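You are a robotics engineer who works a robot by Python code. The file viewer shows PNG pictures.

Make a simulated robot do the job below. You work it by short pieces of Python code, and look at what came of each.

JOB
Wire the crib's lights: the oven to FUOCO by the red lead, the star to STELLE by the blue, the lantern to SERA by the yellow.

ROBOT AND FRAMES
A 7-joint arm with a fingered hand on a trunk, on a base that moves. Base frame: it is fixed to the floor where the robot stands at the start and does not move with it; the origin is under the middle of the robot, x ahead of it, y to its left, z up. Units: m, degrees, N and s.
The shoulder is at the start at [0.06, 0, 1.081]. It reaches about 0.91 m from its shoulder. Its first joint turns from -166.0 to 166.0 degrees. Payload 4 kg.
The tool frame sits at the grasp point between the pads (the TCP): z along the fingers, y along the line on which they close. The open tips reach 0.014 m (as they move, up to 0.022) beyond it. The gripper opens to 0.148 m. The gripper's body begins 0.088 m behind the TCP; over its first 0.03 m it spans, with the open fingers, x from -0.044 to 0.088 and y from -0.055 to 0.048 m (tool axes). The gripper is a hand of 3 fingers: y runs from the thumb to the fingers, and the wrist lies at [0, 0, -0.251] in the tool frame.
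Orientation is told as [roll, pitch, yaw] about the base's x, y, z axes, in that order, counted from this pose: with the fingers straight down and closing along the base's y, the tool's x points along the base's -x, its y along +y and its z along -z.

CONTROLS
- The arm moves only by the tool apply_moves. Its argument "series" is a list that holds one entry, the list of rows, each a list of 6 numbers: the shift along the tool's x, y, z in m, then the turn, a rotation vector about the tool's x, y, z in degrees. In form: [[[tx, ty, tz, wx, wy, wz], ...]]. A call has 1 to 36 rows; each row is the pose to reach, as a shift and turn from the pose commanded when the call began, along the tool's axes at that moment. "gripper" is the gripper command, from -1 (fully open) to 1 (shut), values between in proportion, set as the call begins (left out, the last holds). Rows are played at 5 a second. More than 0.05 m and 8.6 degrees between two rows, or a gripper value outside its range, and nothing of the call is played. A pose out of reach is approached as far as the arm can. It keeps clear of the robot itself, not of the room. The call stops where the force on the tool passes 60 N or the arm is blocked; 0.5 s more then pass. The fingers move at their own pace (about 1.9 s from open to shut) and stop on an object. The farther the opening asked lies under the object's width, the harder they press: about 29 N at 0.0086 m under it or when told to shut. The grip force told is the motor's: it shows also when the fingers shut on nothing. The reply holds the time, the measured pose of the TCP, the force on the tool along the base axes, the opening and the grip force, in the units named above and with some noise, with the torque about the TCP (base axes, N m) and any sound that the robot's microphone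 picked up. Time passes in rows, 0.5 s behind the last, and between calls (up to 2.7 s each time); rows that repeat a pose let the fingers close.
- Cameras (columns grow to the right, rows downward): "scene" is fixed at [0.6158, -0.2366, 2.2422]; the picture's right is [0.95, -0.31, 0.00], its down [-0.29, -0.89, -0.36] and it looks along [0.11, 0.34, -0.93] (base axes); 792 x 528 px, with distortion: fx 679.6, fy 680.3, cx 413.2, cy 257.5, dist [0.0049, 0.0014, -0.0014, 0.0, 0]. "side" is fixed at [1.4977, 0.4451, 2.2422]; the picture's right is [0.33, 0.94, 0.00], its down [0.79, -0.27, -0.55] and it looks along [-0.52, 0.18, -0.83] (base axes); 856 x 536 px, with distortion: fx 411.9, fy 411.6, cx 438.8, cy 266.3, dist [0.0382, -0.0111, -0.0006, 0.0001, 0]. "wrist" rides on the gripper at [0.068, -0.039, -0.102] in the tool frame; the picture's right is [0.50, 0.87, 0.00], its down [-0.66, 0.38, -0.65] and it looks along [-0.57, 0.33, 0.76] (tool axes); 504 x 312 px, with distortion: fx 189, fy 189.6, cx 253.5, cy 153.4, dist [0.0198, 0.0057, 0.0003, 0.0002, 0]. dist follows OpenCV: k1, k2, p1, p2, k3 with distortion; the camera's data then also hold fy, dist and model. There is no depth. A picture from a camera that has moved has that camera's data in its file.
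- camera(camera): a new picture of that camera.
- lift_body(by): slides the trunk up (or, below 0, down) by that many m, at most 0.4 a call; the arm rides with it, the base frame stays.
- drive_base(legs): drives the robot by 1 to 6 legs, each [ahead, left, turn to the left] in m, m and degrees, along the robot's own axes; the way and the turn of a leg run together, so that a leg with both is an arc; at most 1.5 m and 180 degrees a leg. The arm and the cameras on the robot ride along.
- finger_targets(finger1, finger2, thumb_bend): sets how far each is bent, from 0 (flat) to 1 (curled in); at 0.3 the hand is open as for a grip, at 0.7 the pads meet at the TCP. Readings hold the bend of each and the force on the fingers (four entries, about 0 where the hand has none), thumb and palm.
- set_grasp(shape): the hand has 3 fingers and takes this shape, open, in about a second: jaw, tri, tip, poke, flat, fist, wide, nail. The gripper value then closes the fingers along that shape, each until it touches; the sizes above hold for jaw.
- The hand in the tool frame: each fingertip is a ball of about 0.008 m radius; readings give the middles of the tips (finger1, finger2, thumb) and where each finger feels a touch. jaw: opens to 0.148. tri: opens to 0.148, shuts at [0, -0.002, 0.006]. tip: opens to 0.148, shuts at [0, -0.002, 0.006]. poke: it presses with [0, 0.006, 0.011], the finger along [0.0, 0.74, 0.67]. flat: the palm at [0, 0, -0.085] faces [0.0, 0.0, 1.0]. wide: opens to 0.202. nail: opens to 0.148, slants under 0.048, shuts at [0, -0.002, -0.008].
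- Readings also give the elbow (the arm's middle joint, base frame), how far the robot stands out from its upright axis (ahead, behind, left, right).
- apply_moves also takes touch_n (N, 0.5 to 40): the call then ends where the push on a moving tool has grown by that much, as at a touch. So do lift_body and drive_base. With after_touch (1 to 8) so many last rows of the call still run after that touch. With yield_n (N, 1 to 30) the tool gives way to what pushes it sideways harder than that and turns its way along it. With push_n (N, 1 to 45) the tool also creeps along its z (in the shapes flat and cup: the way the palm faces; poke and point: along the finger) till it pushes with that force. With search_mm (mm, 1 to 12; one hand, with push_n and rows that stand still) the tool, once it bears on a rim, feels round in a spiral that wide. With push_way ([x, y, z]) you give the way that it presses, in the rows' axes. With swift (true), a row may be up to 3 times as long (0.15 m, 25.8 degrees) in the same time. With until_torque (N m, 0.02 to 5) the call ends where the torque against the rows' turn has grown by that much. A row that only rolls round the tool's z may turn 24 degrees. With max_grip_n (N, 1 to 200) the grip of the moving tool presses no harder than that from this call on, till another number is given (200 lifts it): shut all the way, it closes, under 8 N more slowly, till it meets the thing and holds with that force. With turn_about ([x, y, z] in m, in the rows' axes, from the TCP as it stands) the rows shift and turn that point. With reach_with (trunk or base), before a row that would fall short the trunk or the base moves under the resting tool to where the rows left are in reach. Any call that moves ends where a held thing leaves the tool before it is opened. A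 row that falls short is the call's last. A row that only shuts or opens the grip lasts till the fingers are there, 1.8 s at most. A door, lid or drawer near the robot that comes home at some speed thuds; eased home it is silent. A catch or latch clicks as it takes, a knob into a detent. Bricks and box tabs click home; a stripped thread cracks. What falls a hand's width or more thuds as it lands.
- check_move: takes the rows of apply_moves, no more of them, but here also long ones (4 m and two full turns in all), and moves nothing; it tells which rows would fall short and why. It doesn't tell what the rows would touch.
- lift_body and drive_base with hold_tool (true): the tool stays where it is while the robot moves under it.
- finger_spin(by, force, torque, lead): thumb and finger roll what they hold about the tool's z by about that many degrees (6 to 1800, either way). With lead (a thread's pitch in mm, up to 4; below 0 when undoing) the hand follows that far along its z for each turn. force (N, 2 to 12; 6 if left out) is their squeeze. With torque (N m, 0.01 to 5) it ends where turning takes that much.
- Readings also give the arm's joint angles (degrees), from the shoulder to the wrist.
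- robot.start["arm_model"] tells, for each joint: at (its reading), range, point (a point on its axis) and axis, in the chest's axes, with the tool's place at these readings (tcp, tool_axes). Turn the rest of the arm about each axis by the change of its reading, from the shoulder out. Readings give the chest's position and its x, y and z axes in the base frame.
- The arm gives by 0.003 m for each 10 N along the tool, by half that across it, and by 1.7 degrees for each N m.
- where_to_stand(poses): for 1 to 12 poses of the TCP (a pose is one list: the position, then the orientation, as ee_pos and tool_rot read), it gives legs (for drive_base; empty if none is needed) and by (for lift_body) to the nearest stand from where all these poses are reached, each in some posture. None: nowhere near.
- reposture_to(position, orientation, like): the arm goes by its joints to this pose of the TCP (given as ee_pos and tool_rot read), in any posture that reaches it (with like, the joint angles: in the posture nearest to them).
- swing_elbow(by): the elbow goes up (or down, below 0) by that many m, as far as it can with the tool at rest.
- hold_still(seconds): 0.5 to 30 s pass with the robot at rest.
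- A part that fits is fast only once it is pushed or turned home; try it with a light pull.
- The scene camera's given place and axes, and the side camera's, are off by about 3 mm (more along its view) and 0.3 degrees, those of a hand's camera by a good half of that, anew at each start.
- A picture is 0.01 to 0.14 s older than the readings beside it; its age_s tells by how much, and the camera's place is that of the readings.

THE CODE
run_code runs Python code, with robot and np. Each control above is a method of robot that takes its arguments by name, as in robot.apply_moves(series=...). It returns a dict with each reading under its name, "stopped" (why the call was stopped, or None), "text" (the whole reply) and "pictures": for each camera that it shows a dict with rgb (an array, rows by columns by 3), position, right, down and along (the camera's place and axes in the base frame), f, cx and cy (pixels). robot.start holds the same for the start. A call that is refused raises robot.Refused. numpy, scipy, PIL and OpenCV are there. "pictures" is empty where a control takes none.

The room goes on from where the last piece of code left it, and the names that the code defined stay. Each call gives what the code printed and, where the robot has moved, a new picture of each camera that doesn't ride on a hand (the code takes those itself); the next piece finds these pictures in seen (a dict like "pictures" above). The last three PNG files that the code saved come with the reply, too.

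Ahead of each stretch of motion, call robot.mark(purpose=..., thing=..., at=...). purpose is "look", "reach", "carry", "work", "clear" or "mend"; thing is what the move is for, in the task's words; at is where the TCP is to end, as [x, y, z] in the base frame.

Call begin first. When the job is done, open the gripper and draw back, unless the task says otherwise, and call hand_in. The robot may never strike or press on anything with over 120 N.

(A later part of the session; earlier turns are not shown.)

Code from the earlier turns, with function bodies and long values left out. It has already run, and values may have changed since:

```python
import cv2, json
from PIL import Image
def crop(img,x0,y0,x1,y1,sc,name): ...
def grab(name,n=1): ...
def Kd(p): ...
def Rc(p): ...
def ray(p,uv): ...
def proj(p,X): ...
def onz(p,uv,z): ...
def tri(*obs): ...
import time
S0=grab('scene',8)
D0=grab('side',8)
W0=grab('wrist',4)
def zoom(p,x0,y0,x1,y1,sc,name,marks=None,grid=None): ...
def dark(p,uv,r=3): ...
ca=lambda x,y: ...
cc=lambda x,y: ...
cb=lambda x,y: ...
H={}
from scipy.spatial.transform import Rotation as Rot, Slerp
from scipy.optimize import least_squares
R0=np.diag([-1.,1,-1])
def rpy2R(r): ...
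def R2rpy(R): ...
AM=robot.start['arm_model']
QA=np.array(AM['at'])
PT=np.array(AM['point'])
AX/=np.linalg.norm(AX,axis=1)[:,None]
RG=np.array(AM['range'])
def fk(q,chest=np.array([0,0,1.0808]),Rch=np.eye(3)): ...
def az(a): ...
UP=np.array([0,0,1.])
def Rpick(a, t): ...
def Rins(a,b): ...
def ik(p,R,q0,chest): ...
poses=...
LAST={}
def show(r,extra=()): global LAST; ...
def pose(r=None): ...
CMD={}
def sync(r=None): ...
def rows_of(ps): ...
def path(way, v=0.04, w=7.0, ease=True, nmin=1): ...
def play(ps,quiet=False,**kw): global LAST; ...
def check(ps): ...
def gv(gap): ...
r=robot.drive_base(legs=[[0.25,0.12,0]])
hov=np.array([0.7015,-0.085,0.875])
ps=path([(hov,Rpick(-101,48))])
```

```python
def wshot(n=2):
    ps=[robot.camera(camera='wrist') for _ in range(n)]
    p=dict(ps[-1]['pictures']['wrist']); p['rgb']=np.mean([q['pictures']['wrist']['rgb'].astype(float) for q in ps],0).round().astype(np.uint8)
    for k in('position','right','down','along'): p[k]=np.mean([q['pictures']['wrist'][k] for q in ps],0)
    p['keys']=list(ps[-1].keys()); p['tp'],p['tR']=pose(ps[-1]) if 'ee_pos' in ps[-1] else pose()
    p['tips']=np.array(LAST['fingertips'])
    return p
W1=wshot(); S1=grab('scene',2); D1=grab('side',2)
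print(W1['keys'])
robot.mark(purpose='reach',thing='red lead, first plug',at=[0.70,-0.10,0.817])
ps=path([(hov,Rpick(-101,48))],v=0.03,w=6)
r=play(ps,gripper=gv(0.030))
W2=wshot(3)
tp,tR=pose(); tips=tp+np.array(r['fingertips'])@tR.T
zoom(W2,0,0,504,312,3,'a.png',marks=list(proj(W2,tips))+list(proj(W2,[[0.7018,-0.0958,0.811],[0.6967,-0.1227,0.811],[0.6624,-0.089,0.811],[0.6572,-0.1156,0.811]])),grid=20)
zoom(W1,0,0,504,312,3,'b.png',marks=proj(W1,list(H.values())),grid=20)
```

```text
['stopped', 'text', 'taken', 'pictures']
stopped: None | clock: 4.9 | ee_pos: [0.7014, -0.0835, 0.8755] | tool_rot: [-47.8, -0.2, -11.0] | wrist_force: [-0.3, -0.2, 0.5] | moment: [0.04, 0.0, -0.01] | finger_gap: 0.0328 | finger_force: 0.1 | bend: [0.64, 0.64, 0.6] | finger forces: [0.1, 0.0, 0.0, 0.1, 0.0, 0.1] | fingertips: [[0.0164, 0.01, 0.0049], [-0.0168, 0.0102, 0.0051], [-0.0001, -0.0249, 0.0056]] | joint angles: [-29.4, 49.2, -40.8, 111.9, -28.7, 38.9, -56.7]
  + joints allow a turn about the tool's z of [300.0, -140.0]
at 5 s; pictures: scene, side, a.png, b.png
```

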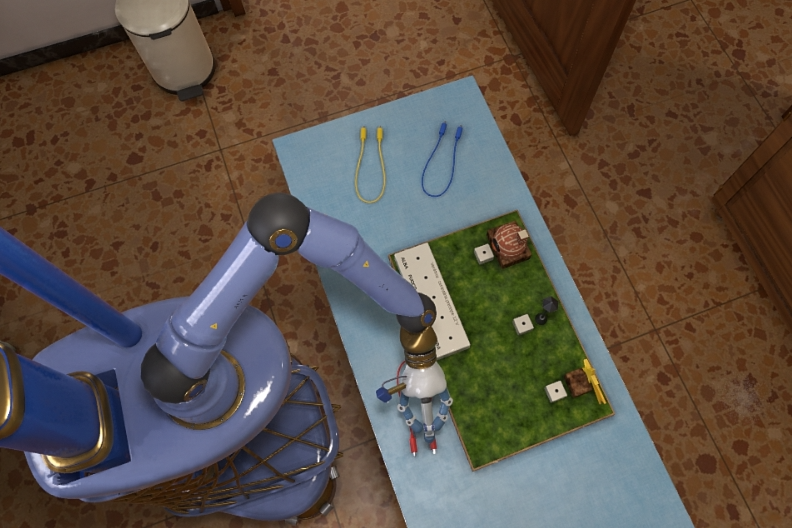

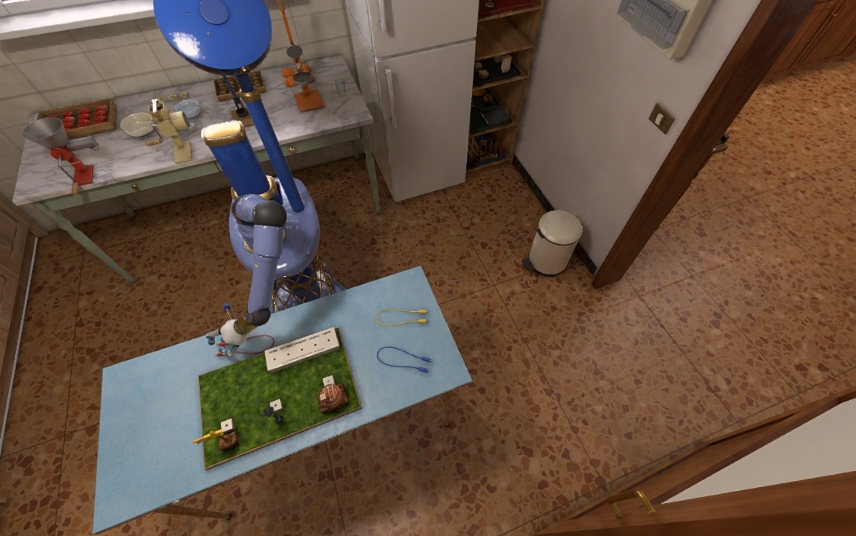

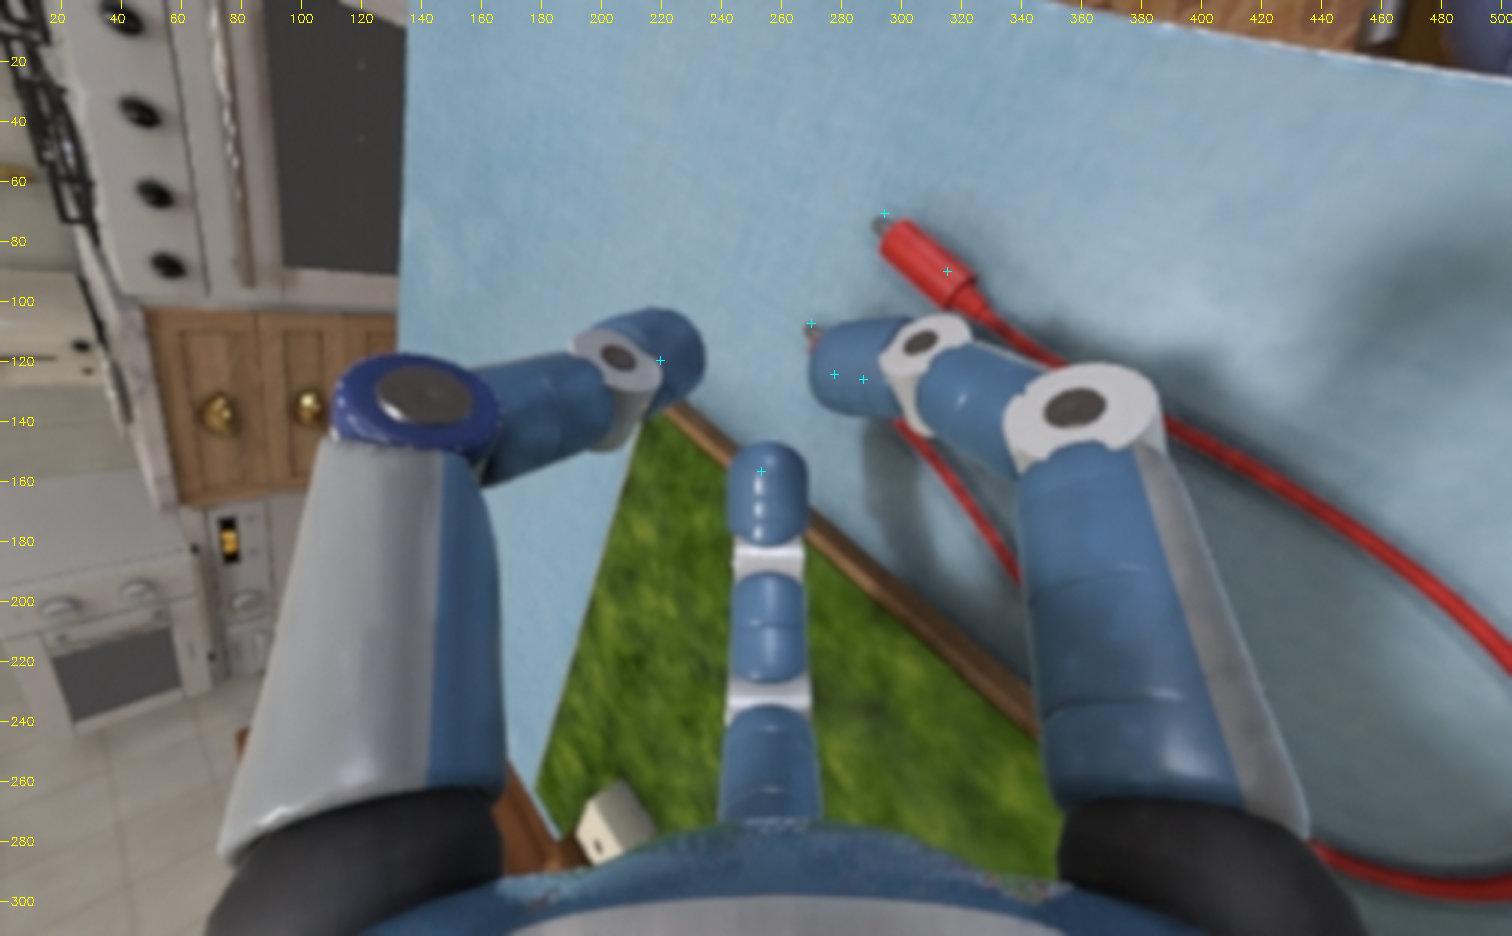

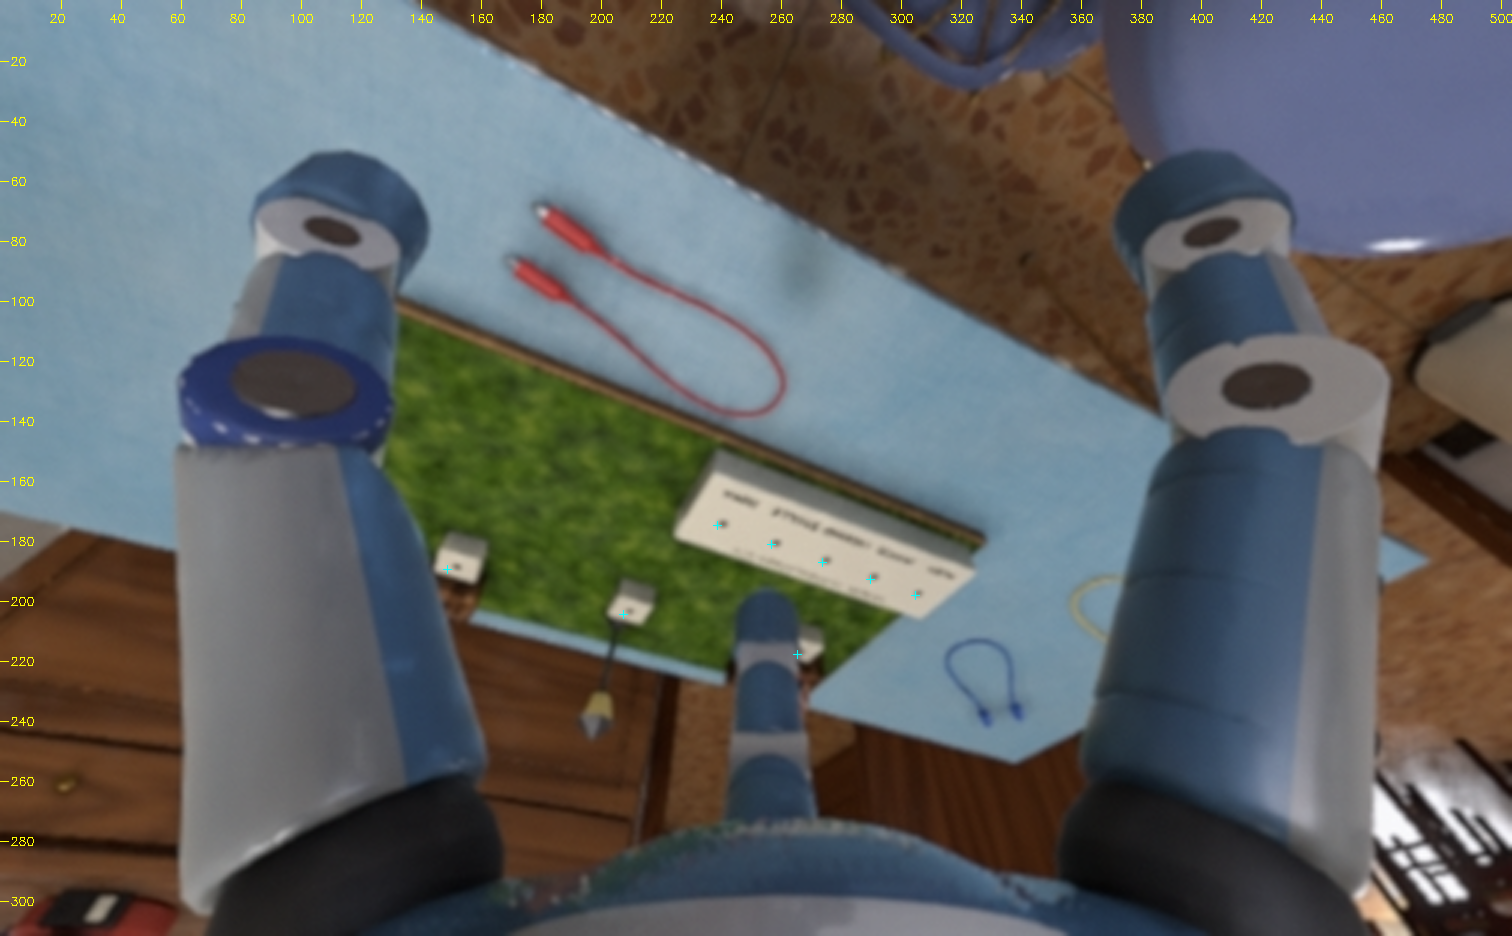

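```python
def totool(p):
    q=dict(p); R=p['tR']; q['position']=R.T@(p['position']-p['tp'])
    for k in('right','down','along'): q[k]=R.T@p[k]
    return q
for W in(W1,W2):
    T=totool(W); print([T[k].round(4) for k in('position','right','down','along')])
T2=totool(W2); T1=totool(W1)
def onplane(p,uv,n,d):
    o,v=ray(p,uv); return o+v*(d-o@n)/(v@n)
for T,pts,a in [(T2,[(306.5,113.5),(357.5,135.5)],30),(T1,[(403.5,76.5),(421.5,128)],30),(T2,[(205.5,118.3),(141,131.3)],-90),(T1,[(110.5,76.5),(97.5,127)],-90)]:
    e=az(a); n=az(-60) if a==30 else az(0)
    for off in (0.008,0.010):
        print(a,off,[ (round(float(X@e),4),round(float(X[2]),4)) for X in [onplane(T,u,n,off) for u in pts]])
S2=grab('scene',4); D2=grab('side',4)
zoom(S2,370,340,480,470,8,'a.png',marks=proj(S2,tips),grid=10)
zoom(D2,195,290,285,370,12,'b.png',marks=proj(D2,tips),grid=10)
zoom(W2,180,55,350,200,7,'c.png',marks=proj(W2,tips),grid=10)
print(LAST['text'])
```

```text
[array([ 0.0693, -0.0374, -0.1011]), array([5.005e-01, 8.658e-01, 3.000e-04]), array([-0.6546,  0.3788, -0.6541]), array([-0.5664,  0.3272,  0.7563])]
[array([ 0.0671, -0.0376, -0.103 ]), array([0.499 , 0.8665, 0.0024]), array([-0.6554,  0.3792, -0.6532]), array([-0.5669,  0.3244,  0.7572])]
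30 0.008 [(0.0386, -0.0112), (0.0528, -0.0417)]
30 0.01 [(0.0386, -0.0144), (0.0523, -0.0438)]
30 0.008 [(0.0837, -0.0146), (0.0722, -0.0468)]
30 0.01 [(0.0823, -0.0175), (0.0711, -0.0486)]
-90 0.008 [(0.034, -0.0123), (0.055, -0.0404)]
-90 0.01 [(0.0341, -0.0154), (0.0544, -0.0426)]
-90 0.008 [(0.0798, -0.009), (0.0671, -0.0423)]
-90 0.01 [(0.0784, -0.012), (0.0662, -0.0443)]
clock: 4.9
ee_pos: [0.7014, -0.0835, 0.8755]
tool_rot: [-47.8, -0.2, -11.0]
wrist_force: [-0.3, -0.2, 0.5]
moment: [0.04, 0.0, -0.01]
finger_gap: 0.0328
finger_force: 0.1
shape: jaw
bend: [0.64, 0.64, 0.6]
finger forces: [0.1, 0.0, 0.0, 0.1, 0.0, 0.1]
fingertips: [[0.0164, 0.01, 0.0049], [-0.0168, 0.0102, 0.0051], [-0.0001, -0.0249, 0.0056]]
joint angles: [-29.4, 49.2, -40.8, 111.9, -28.7, 38.9, -56.7]
elbow: [0.5587, 0.2322, 1.2798]
joints allow a turn about the tool's z of: [300.0, -140.0]
trunk travel left (down, up): [-0.516, 0.074]
robot x, y, heading: [0.2477, 0.1194, 0.1]
stands out: [0.544, 0.341, 0.339, 0.307]
chest position: [0.248, 0.1205, 1.081]
chest axes: [[1.0, 0.0018, 0.0], [-0.0018, 1.0, -0.0001], [0.0, 0.0001, 1.0]]
at 5 s; pictures: a.png, b.png, c.png
```

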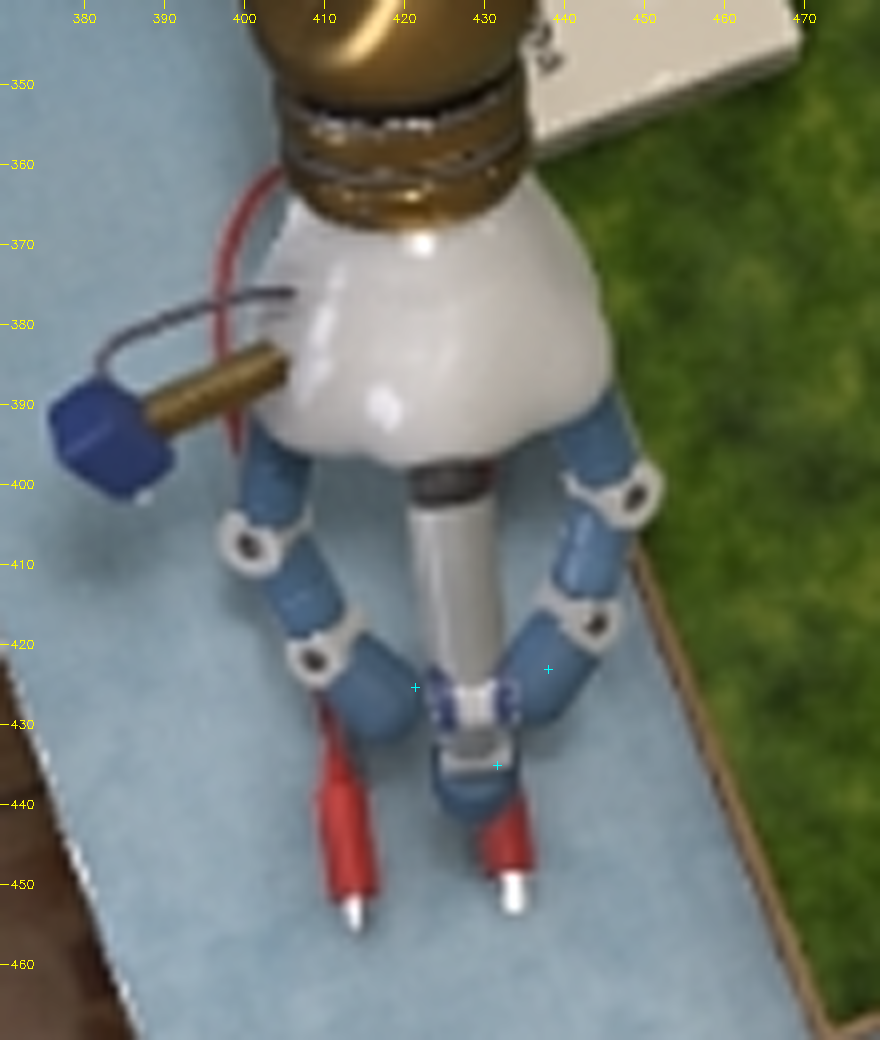

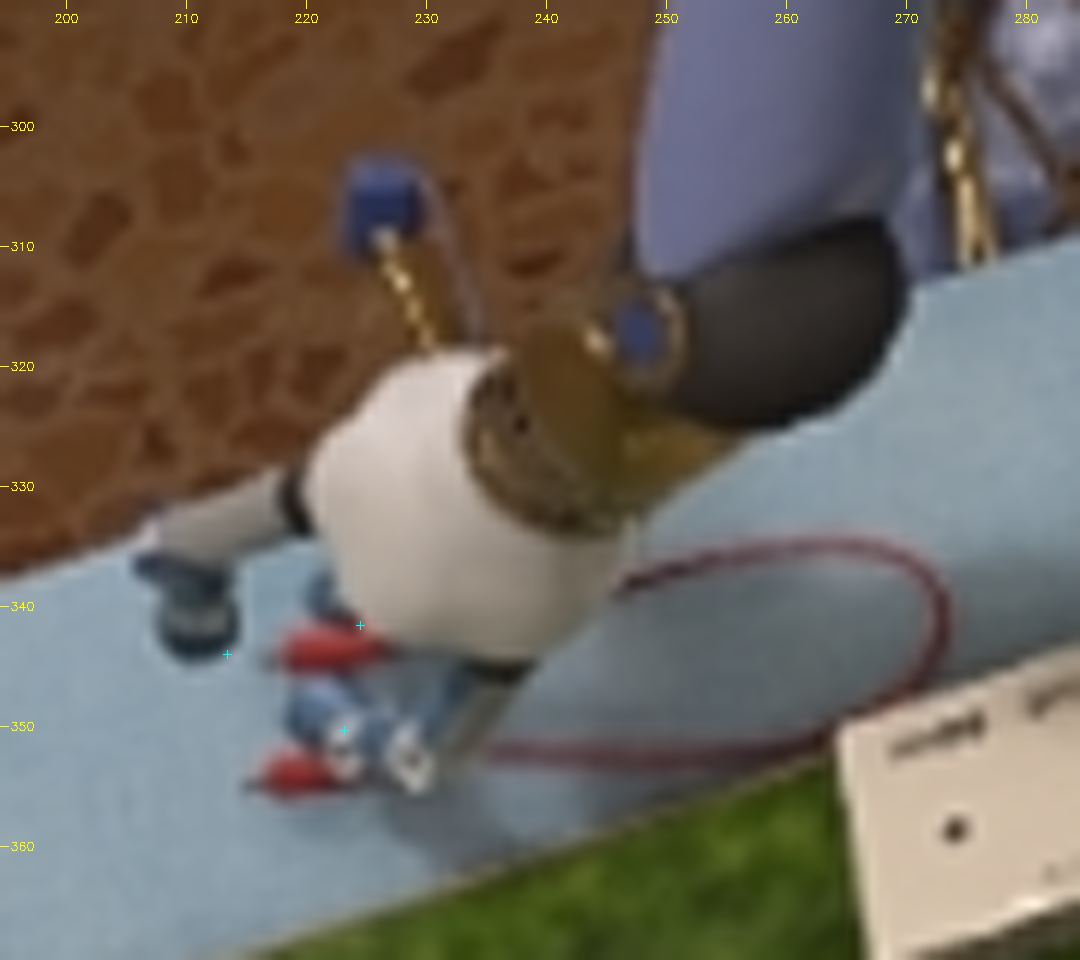

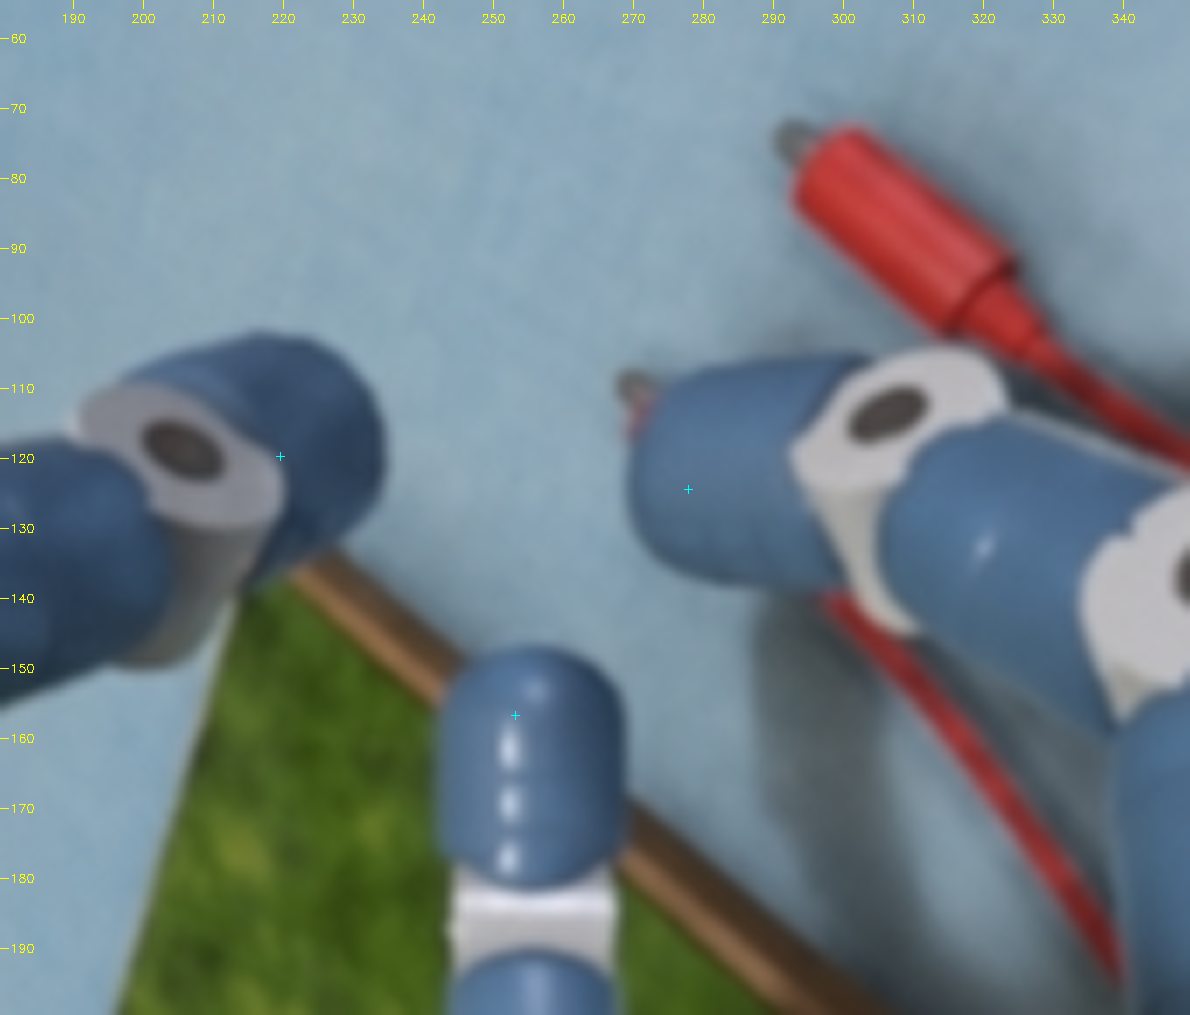

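```python
t=time.time()
qs=[robot.camera(camera='wrist') for _ in range(6)]
print(time.time()-t, qs[0]['text'], qs[0]['taken'])
for q in qs: p=q['pictures']['wrist']; print(p['position'],p['along'],p['right'])
q=np.array(LAST['joint angles']); ch=np.array(LAST['chest position']); Rch=np.array(LAST['chest axes']).T
print(fk(q,ch,Rch)[0],R2rpy(fk(q,ch,Rch)[1]),CMD['p'],R2rpy(CMD['R']))
W00=dict(robot.start['pictures']['wrist']); W00['tp'],W00['tR']=pose(robot.start); T=totool(W00); print([T[k].round(4) for k in('position','right','down','along')])
zoom(W1,160,55,215,110,16,'a.png',grid=5)
zoom(W2,280,62,340,115,16,'b.png',grid=5)
zoom(W1,140,140,340,230,7,'c.png',grid=10)
```

```text
2.650925397872925 taken 
[ 0.6449 -0.0205  0.9723] [ 0.4936 -0.4454 -0.7469] [-0.3769  0.6644 -0.6452]
[ 0.6449 -0.0205  0.9723] [ 0.4936 -0.4454 -0.7469] [-0.3769  0.6644 -0.6452]
[ 0.6449 -0.0205  0.9723] [ 0.4936 -0.4454 -0.7469] [-0.3769  0.6644 -0.6452]
[ 0.6449 -0.0205  0.9723] [ 0.4936 -0.4454 -0.7469] [-0.3769  0.6644 -0.6452]
[ 0.6449 -0.0205  0.9723] [ 0.4936 -0.4454 -0.7469] [-0.3769  0.6644 -0.6452]
[ 0.6449 -0.0205  0.9723] [ 0.4936 -0.4454 -0.7469] [-0.3769  0.6644 -0.6452]
[ 0.70124665 -0.08279599  0.87569619] [-47.90154876  -0.23474561 -11.00306509] [ 0.7015 -0.085   0.875 ] [-48.   0. -11.]
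[array([ 0.0684, -0.0385, -0.1014]), array([5.010e-01, 8.655e-01, 2.000e-04]), array([-0.653 ,  0.378 , -0.6564]), array([-0.5681,  0.3288,  0.7544])]
at 5 s; pictures: a.png, b.png, c.png
```

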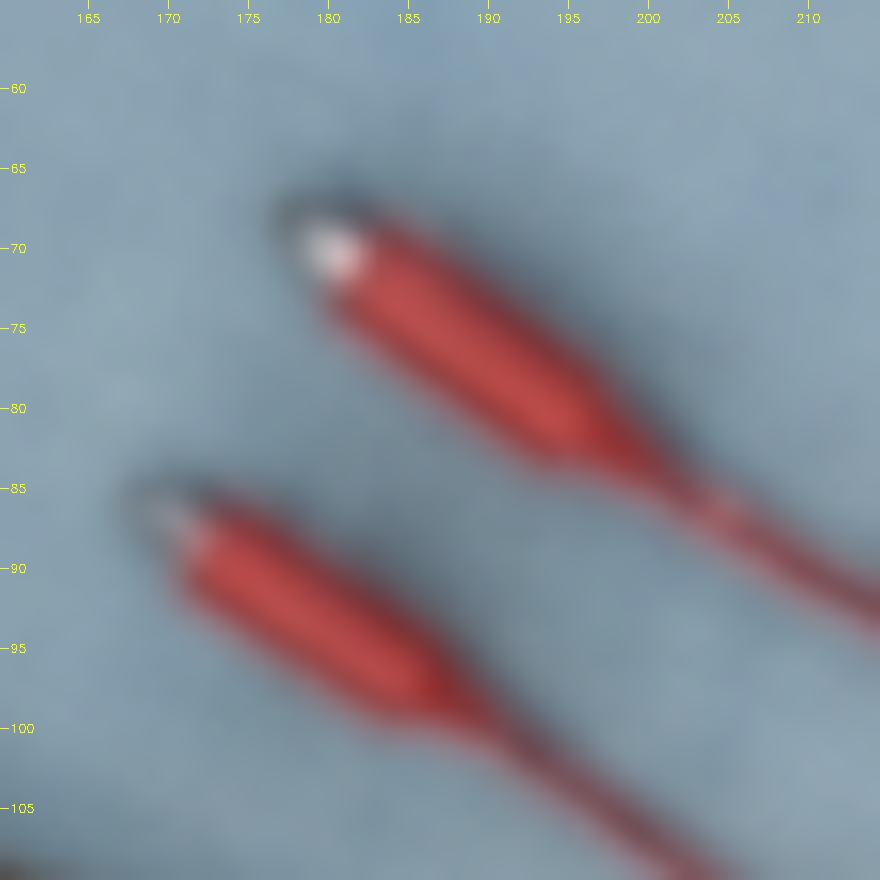

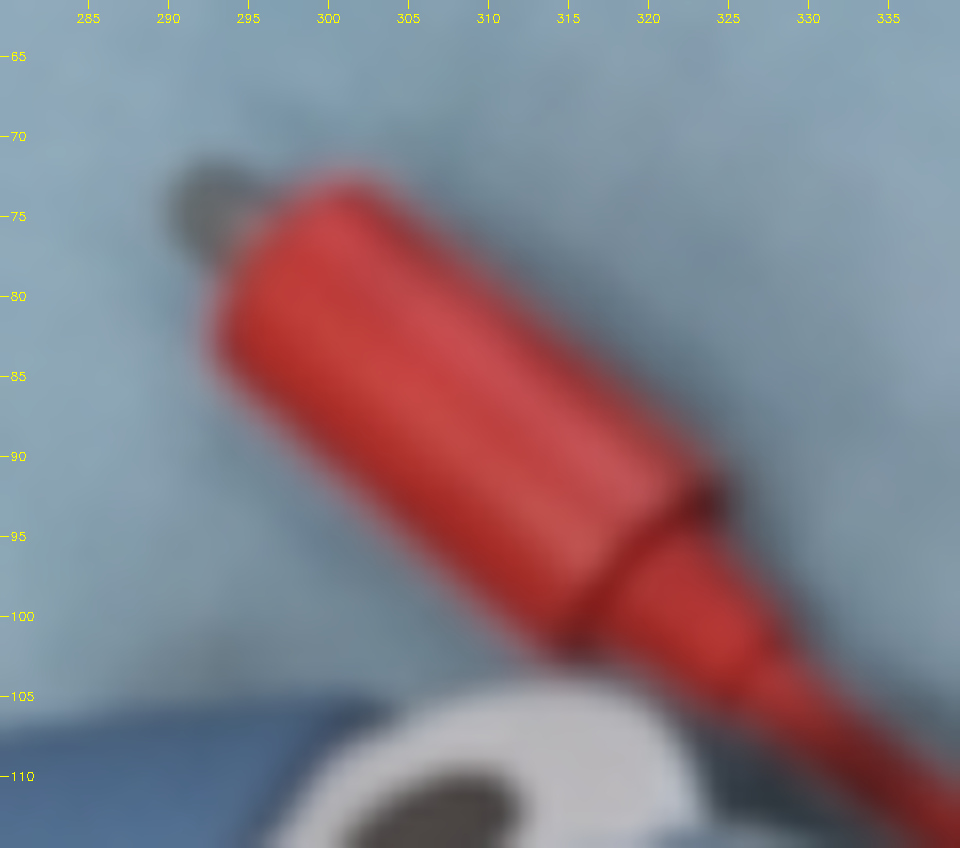

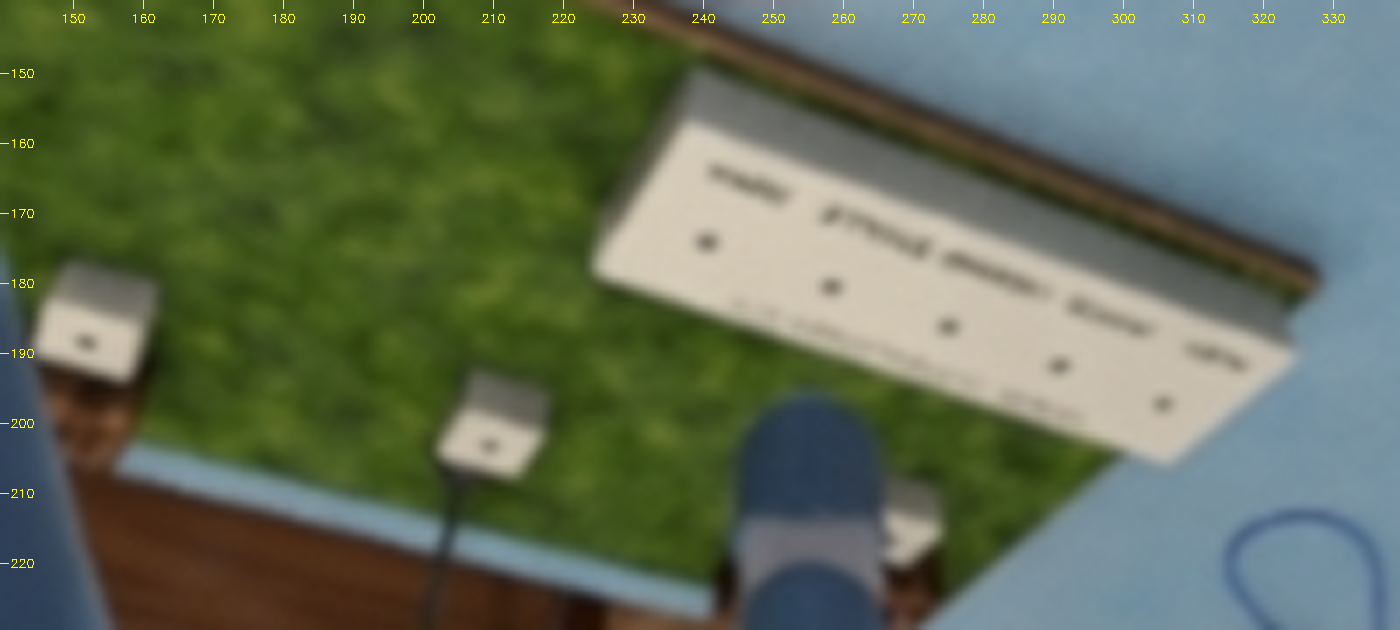

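```python
from scipy import ndimage as ndi
MP=np.array([0.0682,-0.0387,-0.1020]); a_=np.radians(40.9)
MR=np.array([[0.5,0.8660,0],[-0.8660*np.cos(a_),0.5*np.cos(a_),-np.sin(a_)],[-0.8660*np.sin(a_),0.5*np.sin(a_),np.cos(a_)]])
def toolfromcam(p):
    R=Rc(p).T@MR; return np.array(p['position'])-R@MP,R
def wshot(n=2):
    ps=[robot.camera(camera='wrist')['pictures']['wrist'] for _ in range(n)]
    p=dict(ps[-1]); p['rgb']=np.mean([q['rgb'].astype(float) for q in ps],0).round().astype(np.uint8)
    p['tp'],p['tR']=toolfromcam(p); p['tips']=np.array(LAST['fingertips']); p['ee']=pose()
    return p
for W in (W1,W2): W['tp'],W['tR']=toolfromcam(W); print(W['tp'].round(4),R2rpy(W['tR']).round(2))
def chroma(img,col):
    f=img.astype(float)+3; r,g,b=f[...,0],f[...,1],f[...,2]
    if col=='red': return (r-(g+b)/2)/(r+g+b)*3
    if col=='yellow': return ((r+g)/2-b)/(r+g+b)*3
    if col=='blue': return (b-g)/(r+g+b)*3
def contour(p,col,box,lev,seed=None):
    x0,y0,x1,y1=box; c=chroma(p['rgb'],col)[y0:y1,x0:x1]; k=6
    c=cv2.resize(c,None,fx=k,fy=k,interpolation=cv2.INTER_CUBIC); m=(c>lev).astype(np.uint8)
    cs,_=cv2.findContours(m,cv2.RETR_EXTERNAL,cv2.CHAIN_APPROX_NONE)
    P=np.vstack([a[:,0] for a in cs if len(a)>40])[::4].astype(float)
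    ok=(P[:,0]>1)&(P[:,1]>1)&(P[:,0]<m.shape[1]-2)&(P[:,1]<m.shape[0]-2)
    return (P[ok]+.5)/k-.5+[x0,y0]
def circ(c,d,r,n=40):
    u=np.cross(d,[0.3,0.5,0.81]);u/=np.linalg.norm(u);v=np.cross(d,u);t=np.linspace(0,2*np.pi,n,endpoint=False)
    return c+r*(np.outer(np.cos(t),u)+np.outer(np.sin(t),v))
from scipy.spatial import ConvexHull
def hull(p,X): 
    U=proj(p,X); return U[ConvexHull(U).vertices]
def sdist(P,Hh):
    A=Hh;B=np.roll(Hh,-1,0);E=B-A;w=P[:,None]-A[None];t=np.clip((w*E).sum(2)/((E*E).sum(1)+1e-12),0,1)
    d=np.linalg.norm(w-t[...,None]*E,axis=2).min(1); ins=((E[:,0]*w[...,1]-E[:,1]*w[...,0])>=0).all(1)
    return np.where(ins,-d,d)
PL=dict(R=0.0065,L=0.028,pin=0.009,pr=0.002)
def plugparts(p,sh,d,R=None,L=None):
    R=R or PL['R'];L=L or PL['L']
    return [hull(p,np.vstack([circ(sh,d,R),circ(sh-d*L,d,R)])),hull(p,np.vstack([circ(sh-d*L,d,0.004),circ(sh-d*(L+0.009),d,0.0024)])),hull(p,np.vstack([circ(sh,d,PL['pr']),circ(sh+d*PL['pin'],d,PL['pr'])]))]
def plugres(p,C,sh,d,R=None,L=None):
    h=plugparts(p,sh,d,R,L); return np.minimum(sdist(C,h[0]),sdist(C,h[1]))
def drawplug(p,box,sc,plugs,name,C=None,marks=None):
    x0,y0,x1,y1=box; c=zoom(p,x0,y0,x1,y1,sc,None,marks=marks,grid=10)
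    for sh,d in plugs:
        for h in plugparts(p,sh,d): cv2.polylines(c,[np.round((h-[x0,y0]+.5)*sc-.5).astype(np.int32)],True,(0,255,0),1)
    if C is not None:
        for q in C: cv2.circle(c,tuple(np.round((q-[x0,y0]+.5)*sc-.5).astype(int).tolist()),1,(255,255,255),-1)
    if name: Image.fromarray(c).save(name)
    return c
print(chroma(W2['rgb'],'red')[88,306],chroma(W2['rgb'],'red')[95,295])
Ca=contour(W2,'red',(286,66,329,104),0.35); Cb=contour(W1,'red',(175,62,202,88),0.35); Cc=contour(W1,'red',(166,83,191,104),0.35)
Cb=Cb[Cb[:,1]<87]; 
def f(x):
    sh=x[:3]/1000;d=az(x[3]); return np.r_[plugres(W2,Ca,sh,d,x[4]/1000,x[5]/1000),plugres(W1,Cb,sh,d,x[4]/1000,x[5]/1000)]
r=least_squares(f,[657,-112,811,-101,6.5,28],loss='soft_l1',f_scale=0.4,diff_step=1e-5); print(r.x.round(2),np.std(r.fun)); x1=r.x
PL['R']=x1[4]/1000;PL['L']=x1[5]/1000
r=least_squares(lambda x:plugres(W1,Cc,np.r_[x[:2],x1[2]]/1000,az(x[2])),[697,-119,-101],loss='soft_l1',f_scale=0.4,diff_step=1e-5); print(r.x.round(2),np.std(r.fun)); x2=r.x
pl=[(x1[:3]/1000,az(x1[3])),(np.r_[x2[:2],x1[2]]/1000,az(x2[2]))]
drawplug(W2,(255,60,345,150),10,pl,'a.png',Ca); drawplug(W1,(160,55,215,110),16,pl,'b.png',np.vstack([Cb,Cc]))
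for n,u in [('SERA',(240.5,174)),('STELLE',(258.3,180.5)),('GIORNO',(275,186.2)),('FUOCO',(291,191.6)),('ALBA',(305.6,197.2)),('lantern',(209.5,203)),('star',(151.8,188.4))]:
    print(n,((onz(W1,dark(W1,u,2),H[n][2])-H[n])*1000).round(1))
```

```text
[ 0.5697 -0.0195  1.0511] [-0.04  0.13  0.13]
[ 0.7026 -0.0826  0.8755] [-47.98  -0.22 -11.07]
1.125 -0.20408163265306123
[ 662.8  -115.3   798.89  -98.79    6.56   28.89] 0.47159652244875966
[ 703.12 -119.79  -97.87] 0.18796261262579356
SERA [-4.2  2.5  0. ]
STELLE [-3.8  2.3  0. ]
GIORNO [-4.7  1.3  0. ]
FUOCO [-4.5  0.7  0. ]
ALBA [-3.6  0.4  0. ]
lantern [-7.8  3.5  0. ]
star [-6.7  6.2  0. ]
at 5 s; pictures: a.png, b.png
```

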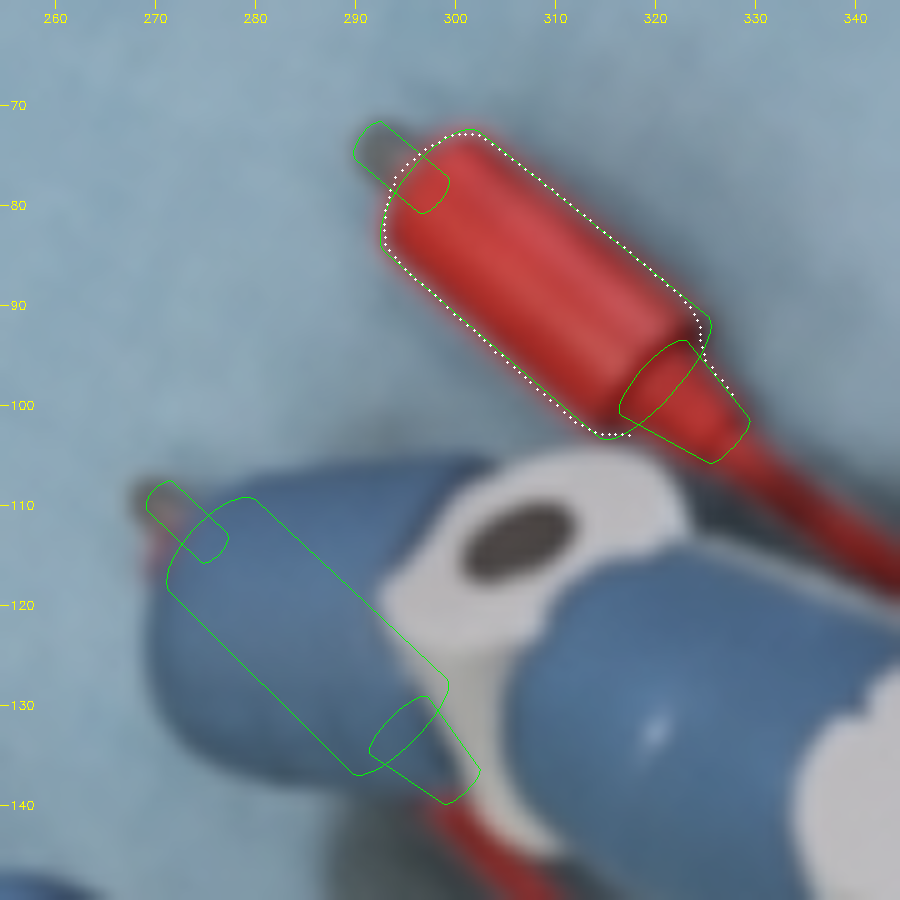

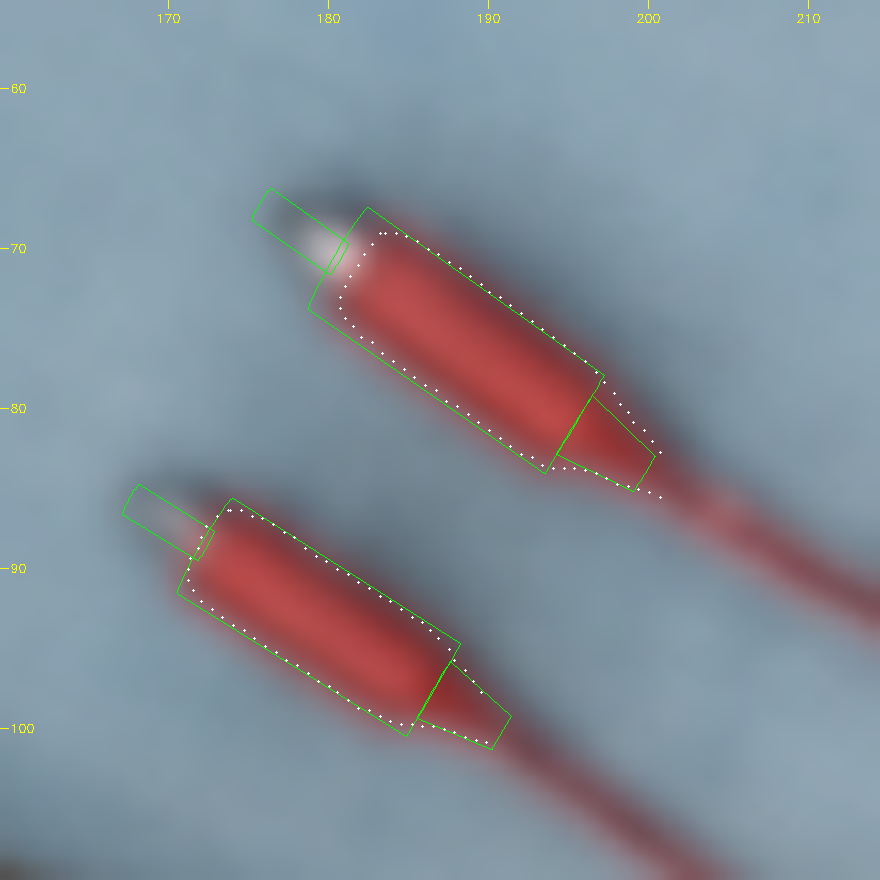

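```python
W0['tp'],W0['tR']=toolfromcam(W0)
zoom(W0,150,165,330,260,7,'a.png',grid=10)
zoom(W1,120,90,420,260,4,'b.png',grid=10)
zoom(W2,170,125,250,295,6,'c.png',grid=10)
```

```text
at 5 s; pictures: a.png, b.png, c.png
```

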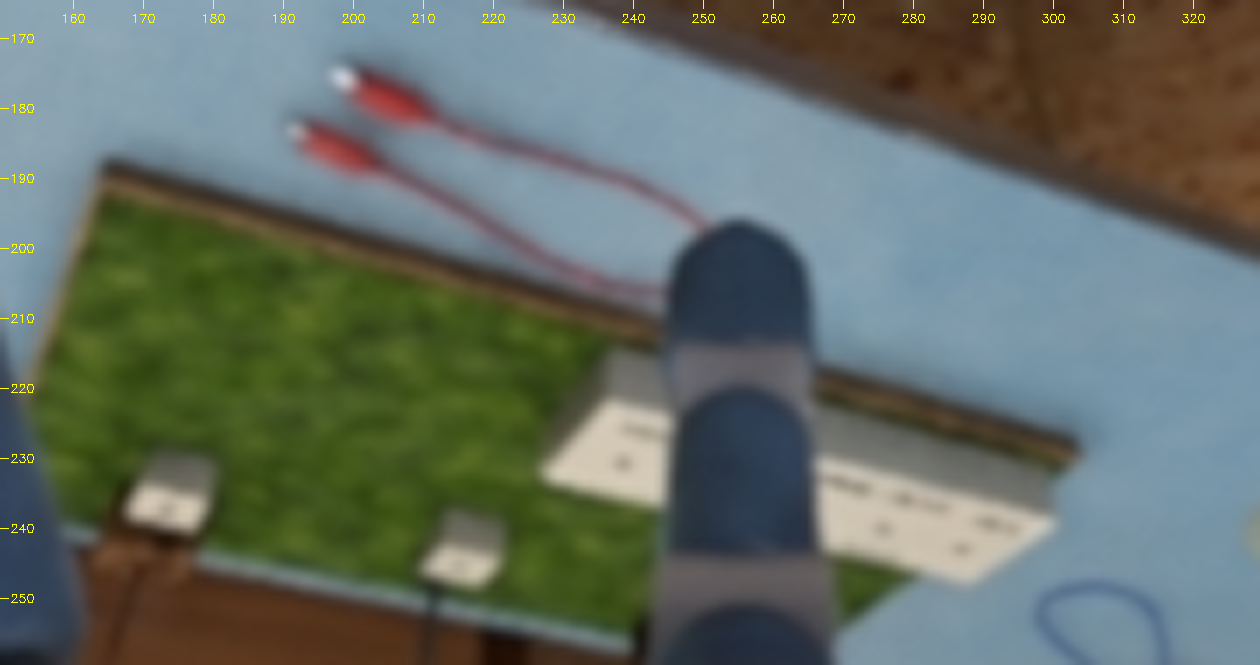

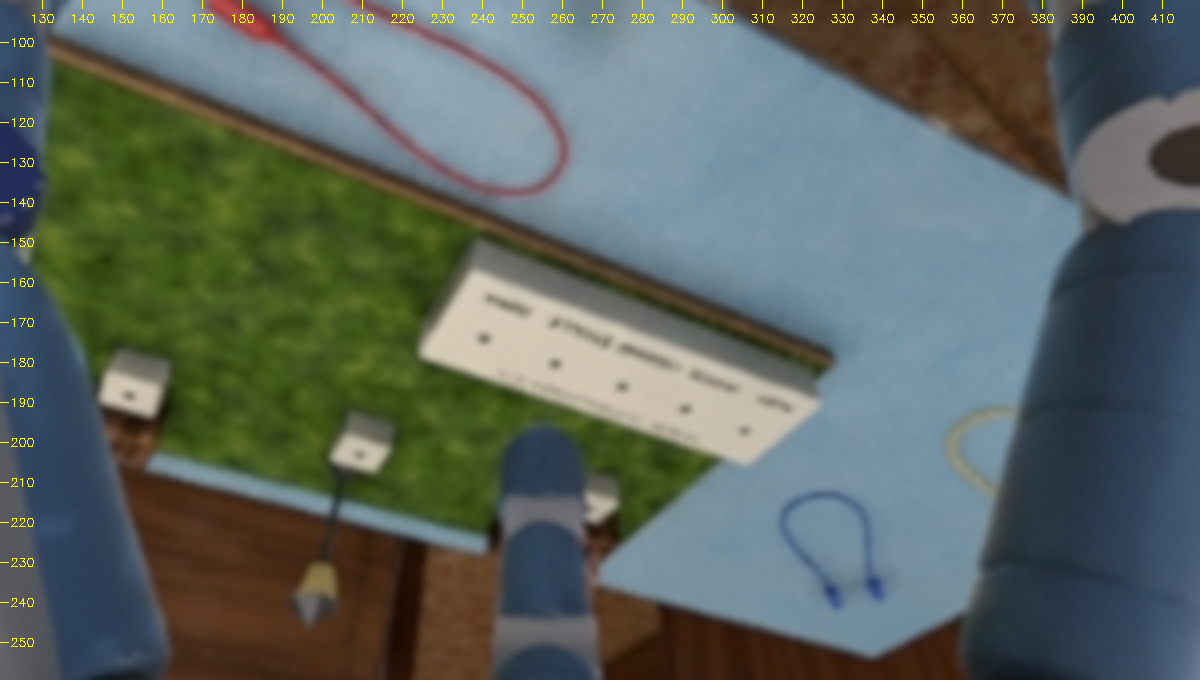

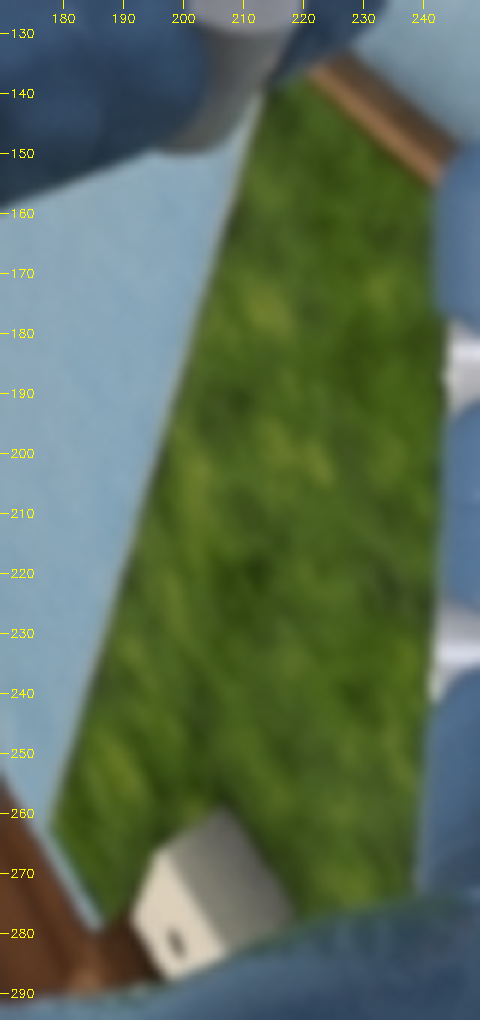

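```python
def redc(p,uv,r,col='red'):
    c=chroma(p['rgb'],col); x,y=int(round(uv[0])),int(round(uv[1])); m=(c[y-r:y+r+1,x-r:x+r+1]>0.4*c[y,x]).astype(np.uint8)
    m=cv2.resize(c[y-r:y+r+1,x-r:x+r+1],None,fx=8,fy=8,interpolation=cv2.INTER_CUBIC)>0.45*c[y,x]
    dt=ndi.distance_transform_edt(m); m=dt>0.7*dt.max(); l,_=ndi.label(m); m=l==np.bincount(l[l>0]).argmax()
    yy,xx=np.nonzero(m); return np.array([(xx.mean()+.5)/8-.5+x-r,(yy.mean()+.5)/8-.5+y-r])
OBS=[] # (camera, kind, point, uv, sigma) ; kind: S, D, W0 (before the drive), W (after)
for n,a,b in [('ALBA',(192,273),(743,251)),('FUOCO',(223,350),(677,274)),('GIORNO',(255,429),(609,298)),('STELLE',(289,510),(542,321)),('SERA',(322,592),(473,346)),('oven',(457,249),(741,456)),('lantern',(614,533),(478,577)),('star',(747,803),(233,677))]:
    OBS+=[(S0,'S',n,dark(S0,ca(*a)),.2),(D0,'D',n,dark(D0,cc(*b),2),.2 if n not in('lantern','oven') else .6)]
for n,u in [('SERA',(240.5,174)),('STELLE',(258.3,180.5)),('GIORNO',(275,186.2)),('FUOCO',(291,191.6)),('ALBA',(305.6,197.2)),('lantern',(209.5,203)),('star',(151.8,188.4))]: OBS.append((W1,'W',n,dark(W1,u,2),.2))
for n,u in [('SERA',(238.6,230.7)),('FUOCO',(275.5,240)),('ALBA',(287,243))]: OBS.append((W0,'W0',n,dark(W0,u,2),.25))
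OBS+=[(W0,'W0','star',(173.3,237.3),.4),(W2,'W','star',(198.8,281.7),.4)]
OBS+=[(S0,'S','r1',(412.9,444.8),.3),(S0,'S','r2',(432.35,441.8),.3),(D0,'D','r1',cc(213,269.5),.5),(D0,'D','r2',cc(208,321),.5),(W1,'W','r1',(188.3,76.2),.4),(W1,'W','r2',(179.2,93),.4),(W2,'W','r1',(308.3,87.1),.5),(W0,'W0','r1',(204.5,178.8),.6),(W0,'W0','r2',(197.6,186),.6)]
OBS+=[(S0,'S','y1',(362.8,132.6),.3),(S0,'S','y2',(379.25,132.6),.3),(S0,'S','b1',(442.45,128.2),.3),(S0,'S','b2',(458.3,132.1),.3),(D0,'D','y1',cc(1213,108),.5),(D0,'D','y2',cc(1212,155),.5),(D0,'D','b1',cc(1232,347),.5),(D0,'D','b2',cc(1218,398),.5),(W1,'W','b1',(338.3,236),.7),(W1,'W','b2',(327.8,238.3),.7)]
names=sorted({o[2] for o in OBS}); X0=dict(H); X0.update(r1=[.66,-.103,.81],r2=[.7,-.11,.81],y1=[.775,.63,.81],y2=[.81,.616,.81],b1=[.96,.58,.81],b2=[.996,.56,.81])
def pert(p,v):
    q=dict(p);R=Rc(p); q['position']=np.array(p['position'])+R.T@v[:3]/1000; Rn=Rot.from_rotvec(np.radians(v[3:6])).as_matrix()@R
    q['right'],q['down'],q['along']=Rn; return q
PIV=np.array([.25,.12,0])
def o2w(X,b): return (X-PIV)@Rot.from_euler('z',b[2],degrees=True).as_matrix().T+PIV+[b[0]/1000,b[1]/1000,0]
def w2o(X,b): return (X-PIV-[b[0]/1000,b[1]/1000,0])@Rot.from_euler('z',b[2],degrees=True).as_matrix()+PIV
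def disc(a,side,r,z,off): return az(a)*r+az(a+side*90)*off+[0,0,z]
def ba(x,det=False):
    vs,vd,vw,b=x[:6],x[6:12],x[12:18],x[18:21]; h=x[21:27]/1000; P=dict(zip(names,x[27:].reshape(-1,3)/1000)); res=[]
    cache={}
    for p,k,n,uv,sg in OBS:
        if id(p) not in cache: cache[id(p)]=pert(p,{'S':vs,'D':vd}.get(k,vw))
        e=(proj(cache[id(p)],w2o(P[n],b) if k=='W' else P[n])[0]-uv)/sg; res+=list(e)
        if det and np.abs(e).max()>2: print(k,n,(e*sg).round(2))
    tw=lambda W,X:W['tp']+W['tR']@X
    Sx=pert(S2,vs);Wx=pert(W2,vw);Wy=pert(W1,vw)
    for (r_,z_,o_),u1,u2,uw in [(h[:3],(408.8,422),(444,417.3),(306.5,113.5)),(h[3:],(400.5,407.5),(449,401.2),(357.5,135.5))]:
        A=disc(30,-1,r_,z_,o_);B=A*[-1,1,1]
        res+=list((proj(Sx,o2w(tw(W2,A),b))[0]-u1)/.4)+list((proj(Sx,o2w(tw(W2,B),b))[0]-u2)/.4)+list((proj(Wx,tw(W2,A))[0]-uw)/.5)+[(o_-.009)/.001]
    res+=[(proj(Wx,tw(W2,W2['tips'][1]))[0,0]-255.7)/.4,(proj(Wy,tw(W1,W1['tips'][1]))[0,0]-255.2)/.4]
    res+=[(P[a][2]-P['r1'][2])/.0005 for a in('r2','y1','y2','b1','b2')]+[(P[a][2]-P['SERA'][2])/.0002 for a in('ALBA','FUOCO','GIORNO','STELLE')]+[(P[a][2]-P['star'][2])/.0002 for a in('oven','lantern')]
    pr=np.array([3,3,6,.3,.3,.3])
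    return np.r_[res,vs/pr,vd/pr,vw/np.array([1.7,1.7,3,.17,.17,.17]),b/[6,6,.5]]
def runba(x0=None):
    global VS,VD,VW,BD,PW,PO,XB
    x0=np.r_[np.zeros(21),38,-12,9,52,-42,9,np.concatenate([np.array(X0[n])*1000 for n in names])] if x0 is None else x0
    r=least_squares(ba,x0,loss='soft_l1',f_scale=2,diff_step=None); x=r.x; ba(x,True); XB=x
    VS,VD,VW,BD=x[:6],x[6:12],x[12:18],x[18:21]; sd=np.sqrt(np.diag(np.linalg.inv(r.jac.T@r.jac)))
    print(VS.round(2),VD.round(2),VW.round(2),sd[12:18].round(2),BD.round(2),x[21:27].round(1),r.cost)
    PW=dict(zip(names,x[27:].reshape(-1,3)/1000)); PO={n:w2o(PW[n],BD) for n in names}
    for i,n in enumerate(names): print(n,PO[n].round(4),sd[27+3*i:30+3*i].round(1))
runba()
```

```text
[ 0.95 -2.92  5.61 -0.09 -0.15  0.23] [ 0.66  0.29 -3.47  0.13 -0.31  0.25] [-1.54  1.11  3.31  0.19  0.19  0.18] [0.43 0.73 0.86 0.09 0.12 0.1 ] [ 1.19  3.37 -0.17] [ 35.8  -9.7   8.1  49.7 -40.9   9.3] 17.55864498096361
ALBA [0.7985 0.2722 0.8453] [1.8 1.7 1.1]
FUOCO [0.8007 0.2242 0.8453] [1.7 1.6 1.1]
GIORNO [0.803  0.1761 0.8453] [1.7 1.5 1.1]
SERA [0.8077 0.0805 0.8453] [1.6 1.3 1.1]
STELLE [0.8054 0.1284 0.8453] [1.7 1.4 1.1]
b1 [0.9669 0.5891 0.8052] [2.6 2.6 1.2]
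b2 [1.0001 0.5671 0.8052] [2.6 2.6 1.2]
lantern [0.9675 0.0639 0.8376] [1.8 1.5 0.9]
oven [0.9441 0.2429 0.8377] [1.9 1.8 0.9]
r1 [ 0.6674 -0.1002  0.8053] [1.6 1.3 1.1]
r2 [ 0.7067 -0.1061  0.8052] [1.6 1.2 1.2]
star [ 0.98   -0.0904  0.8377] [1.9 1.4 0.9]
y1 [0.7784 0.6366 0.8053] [2.6 2.6 1.2]
y2 [0.8165 0.6243 0.8054] [2.5 2.6 1.2]
at 5 s; pictures: none, as the robot has not moved
```

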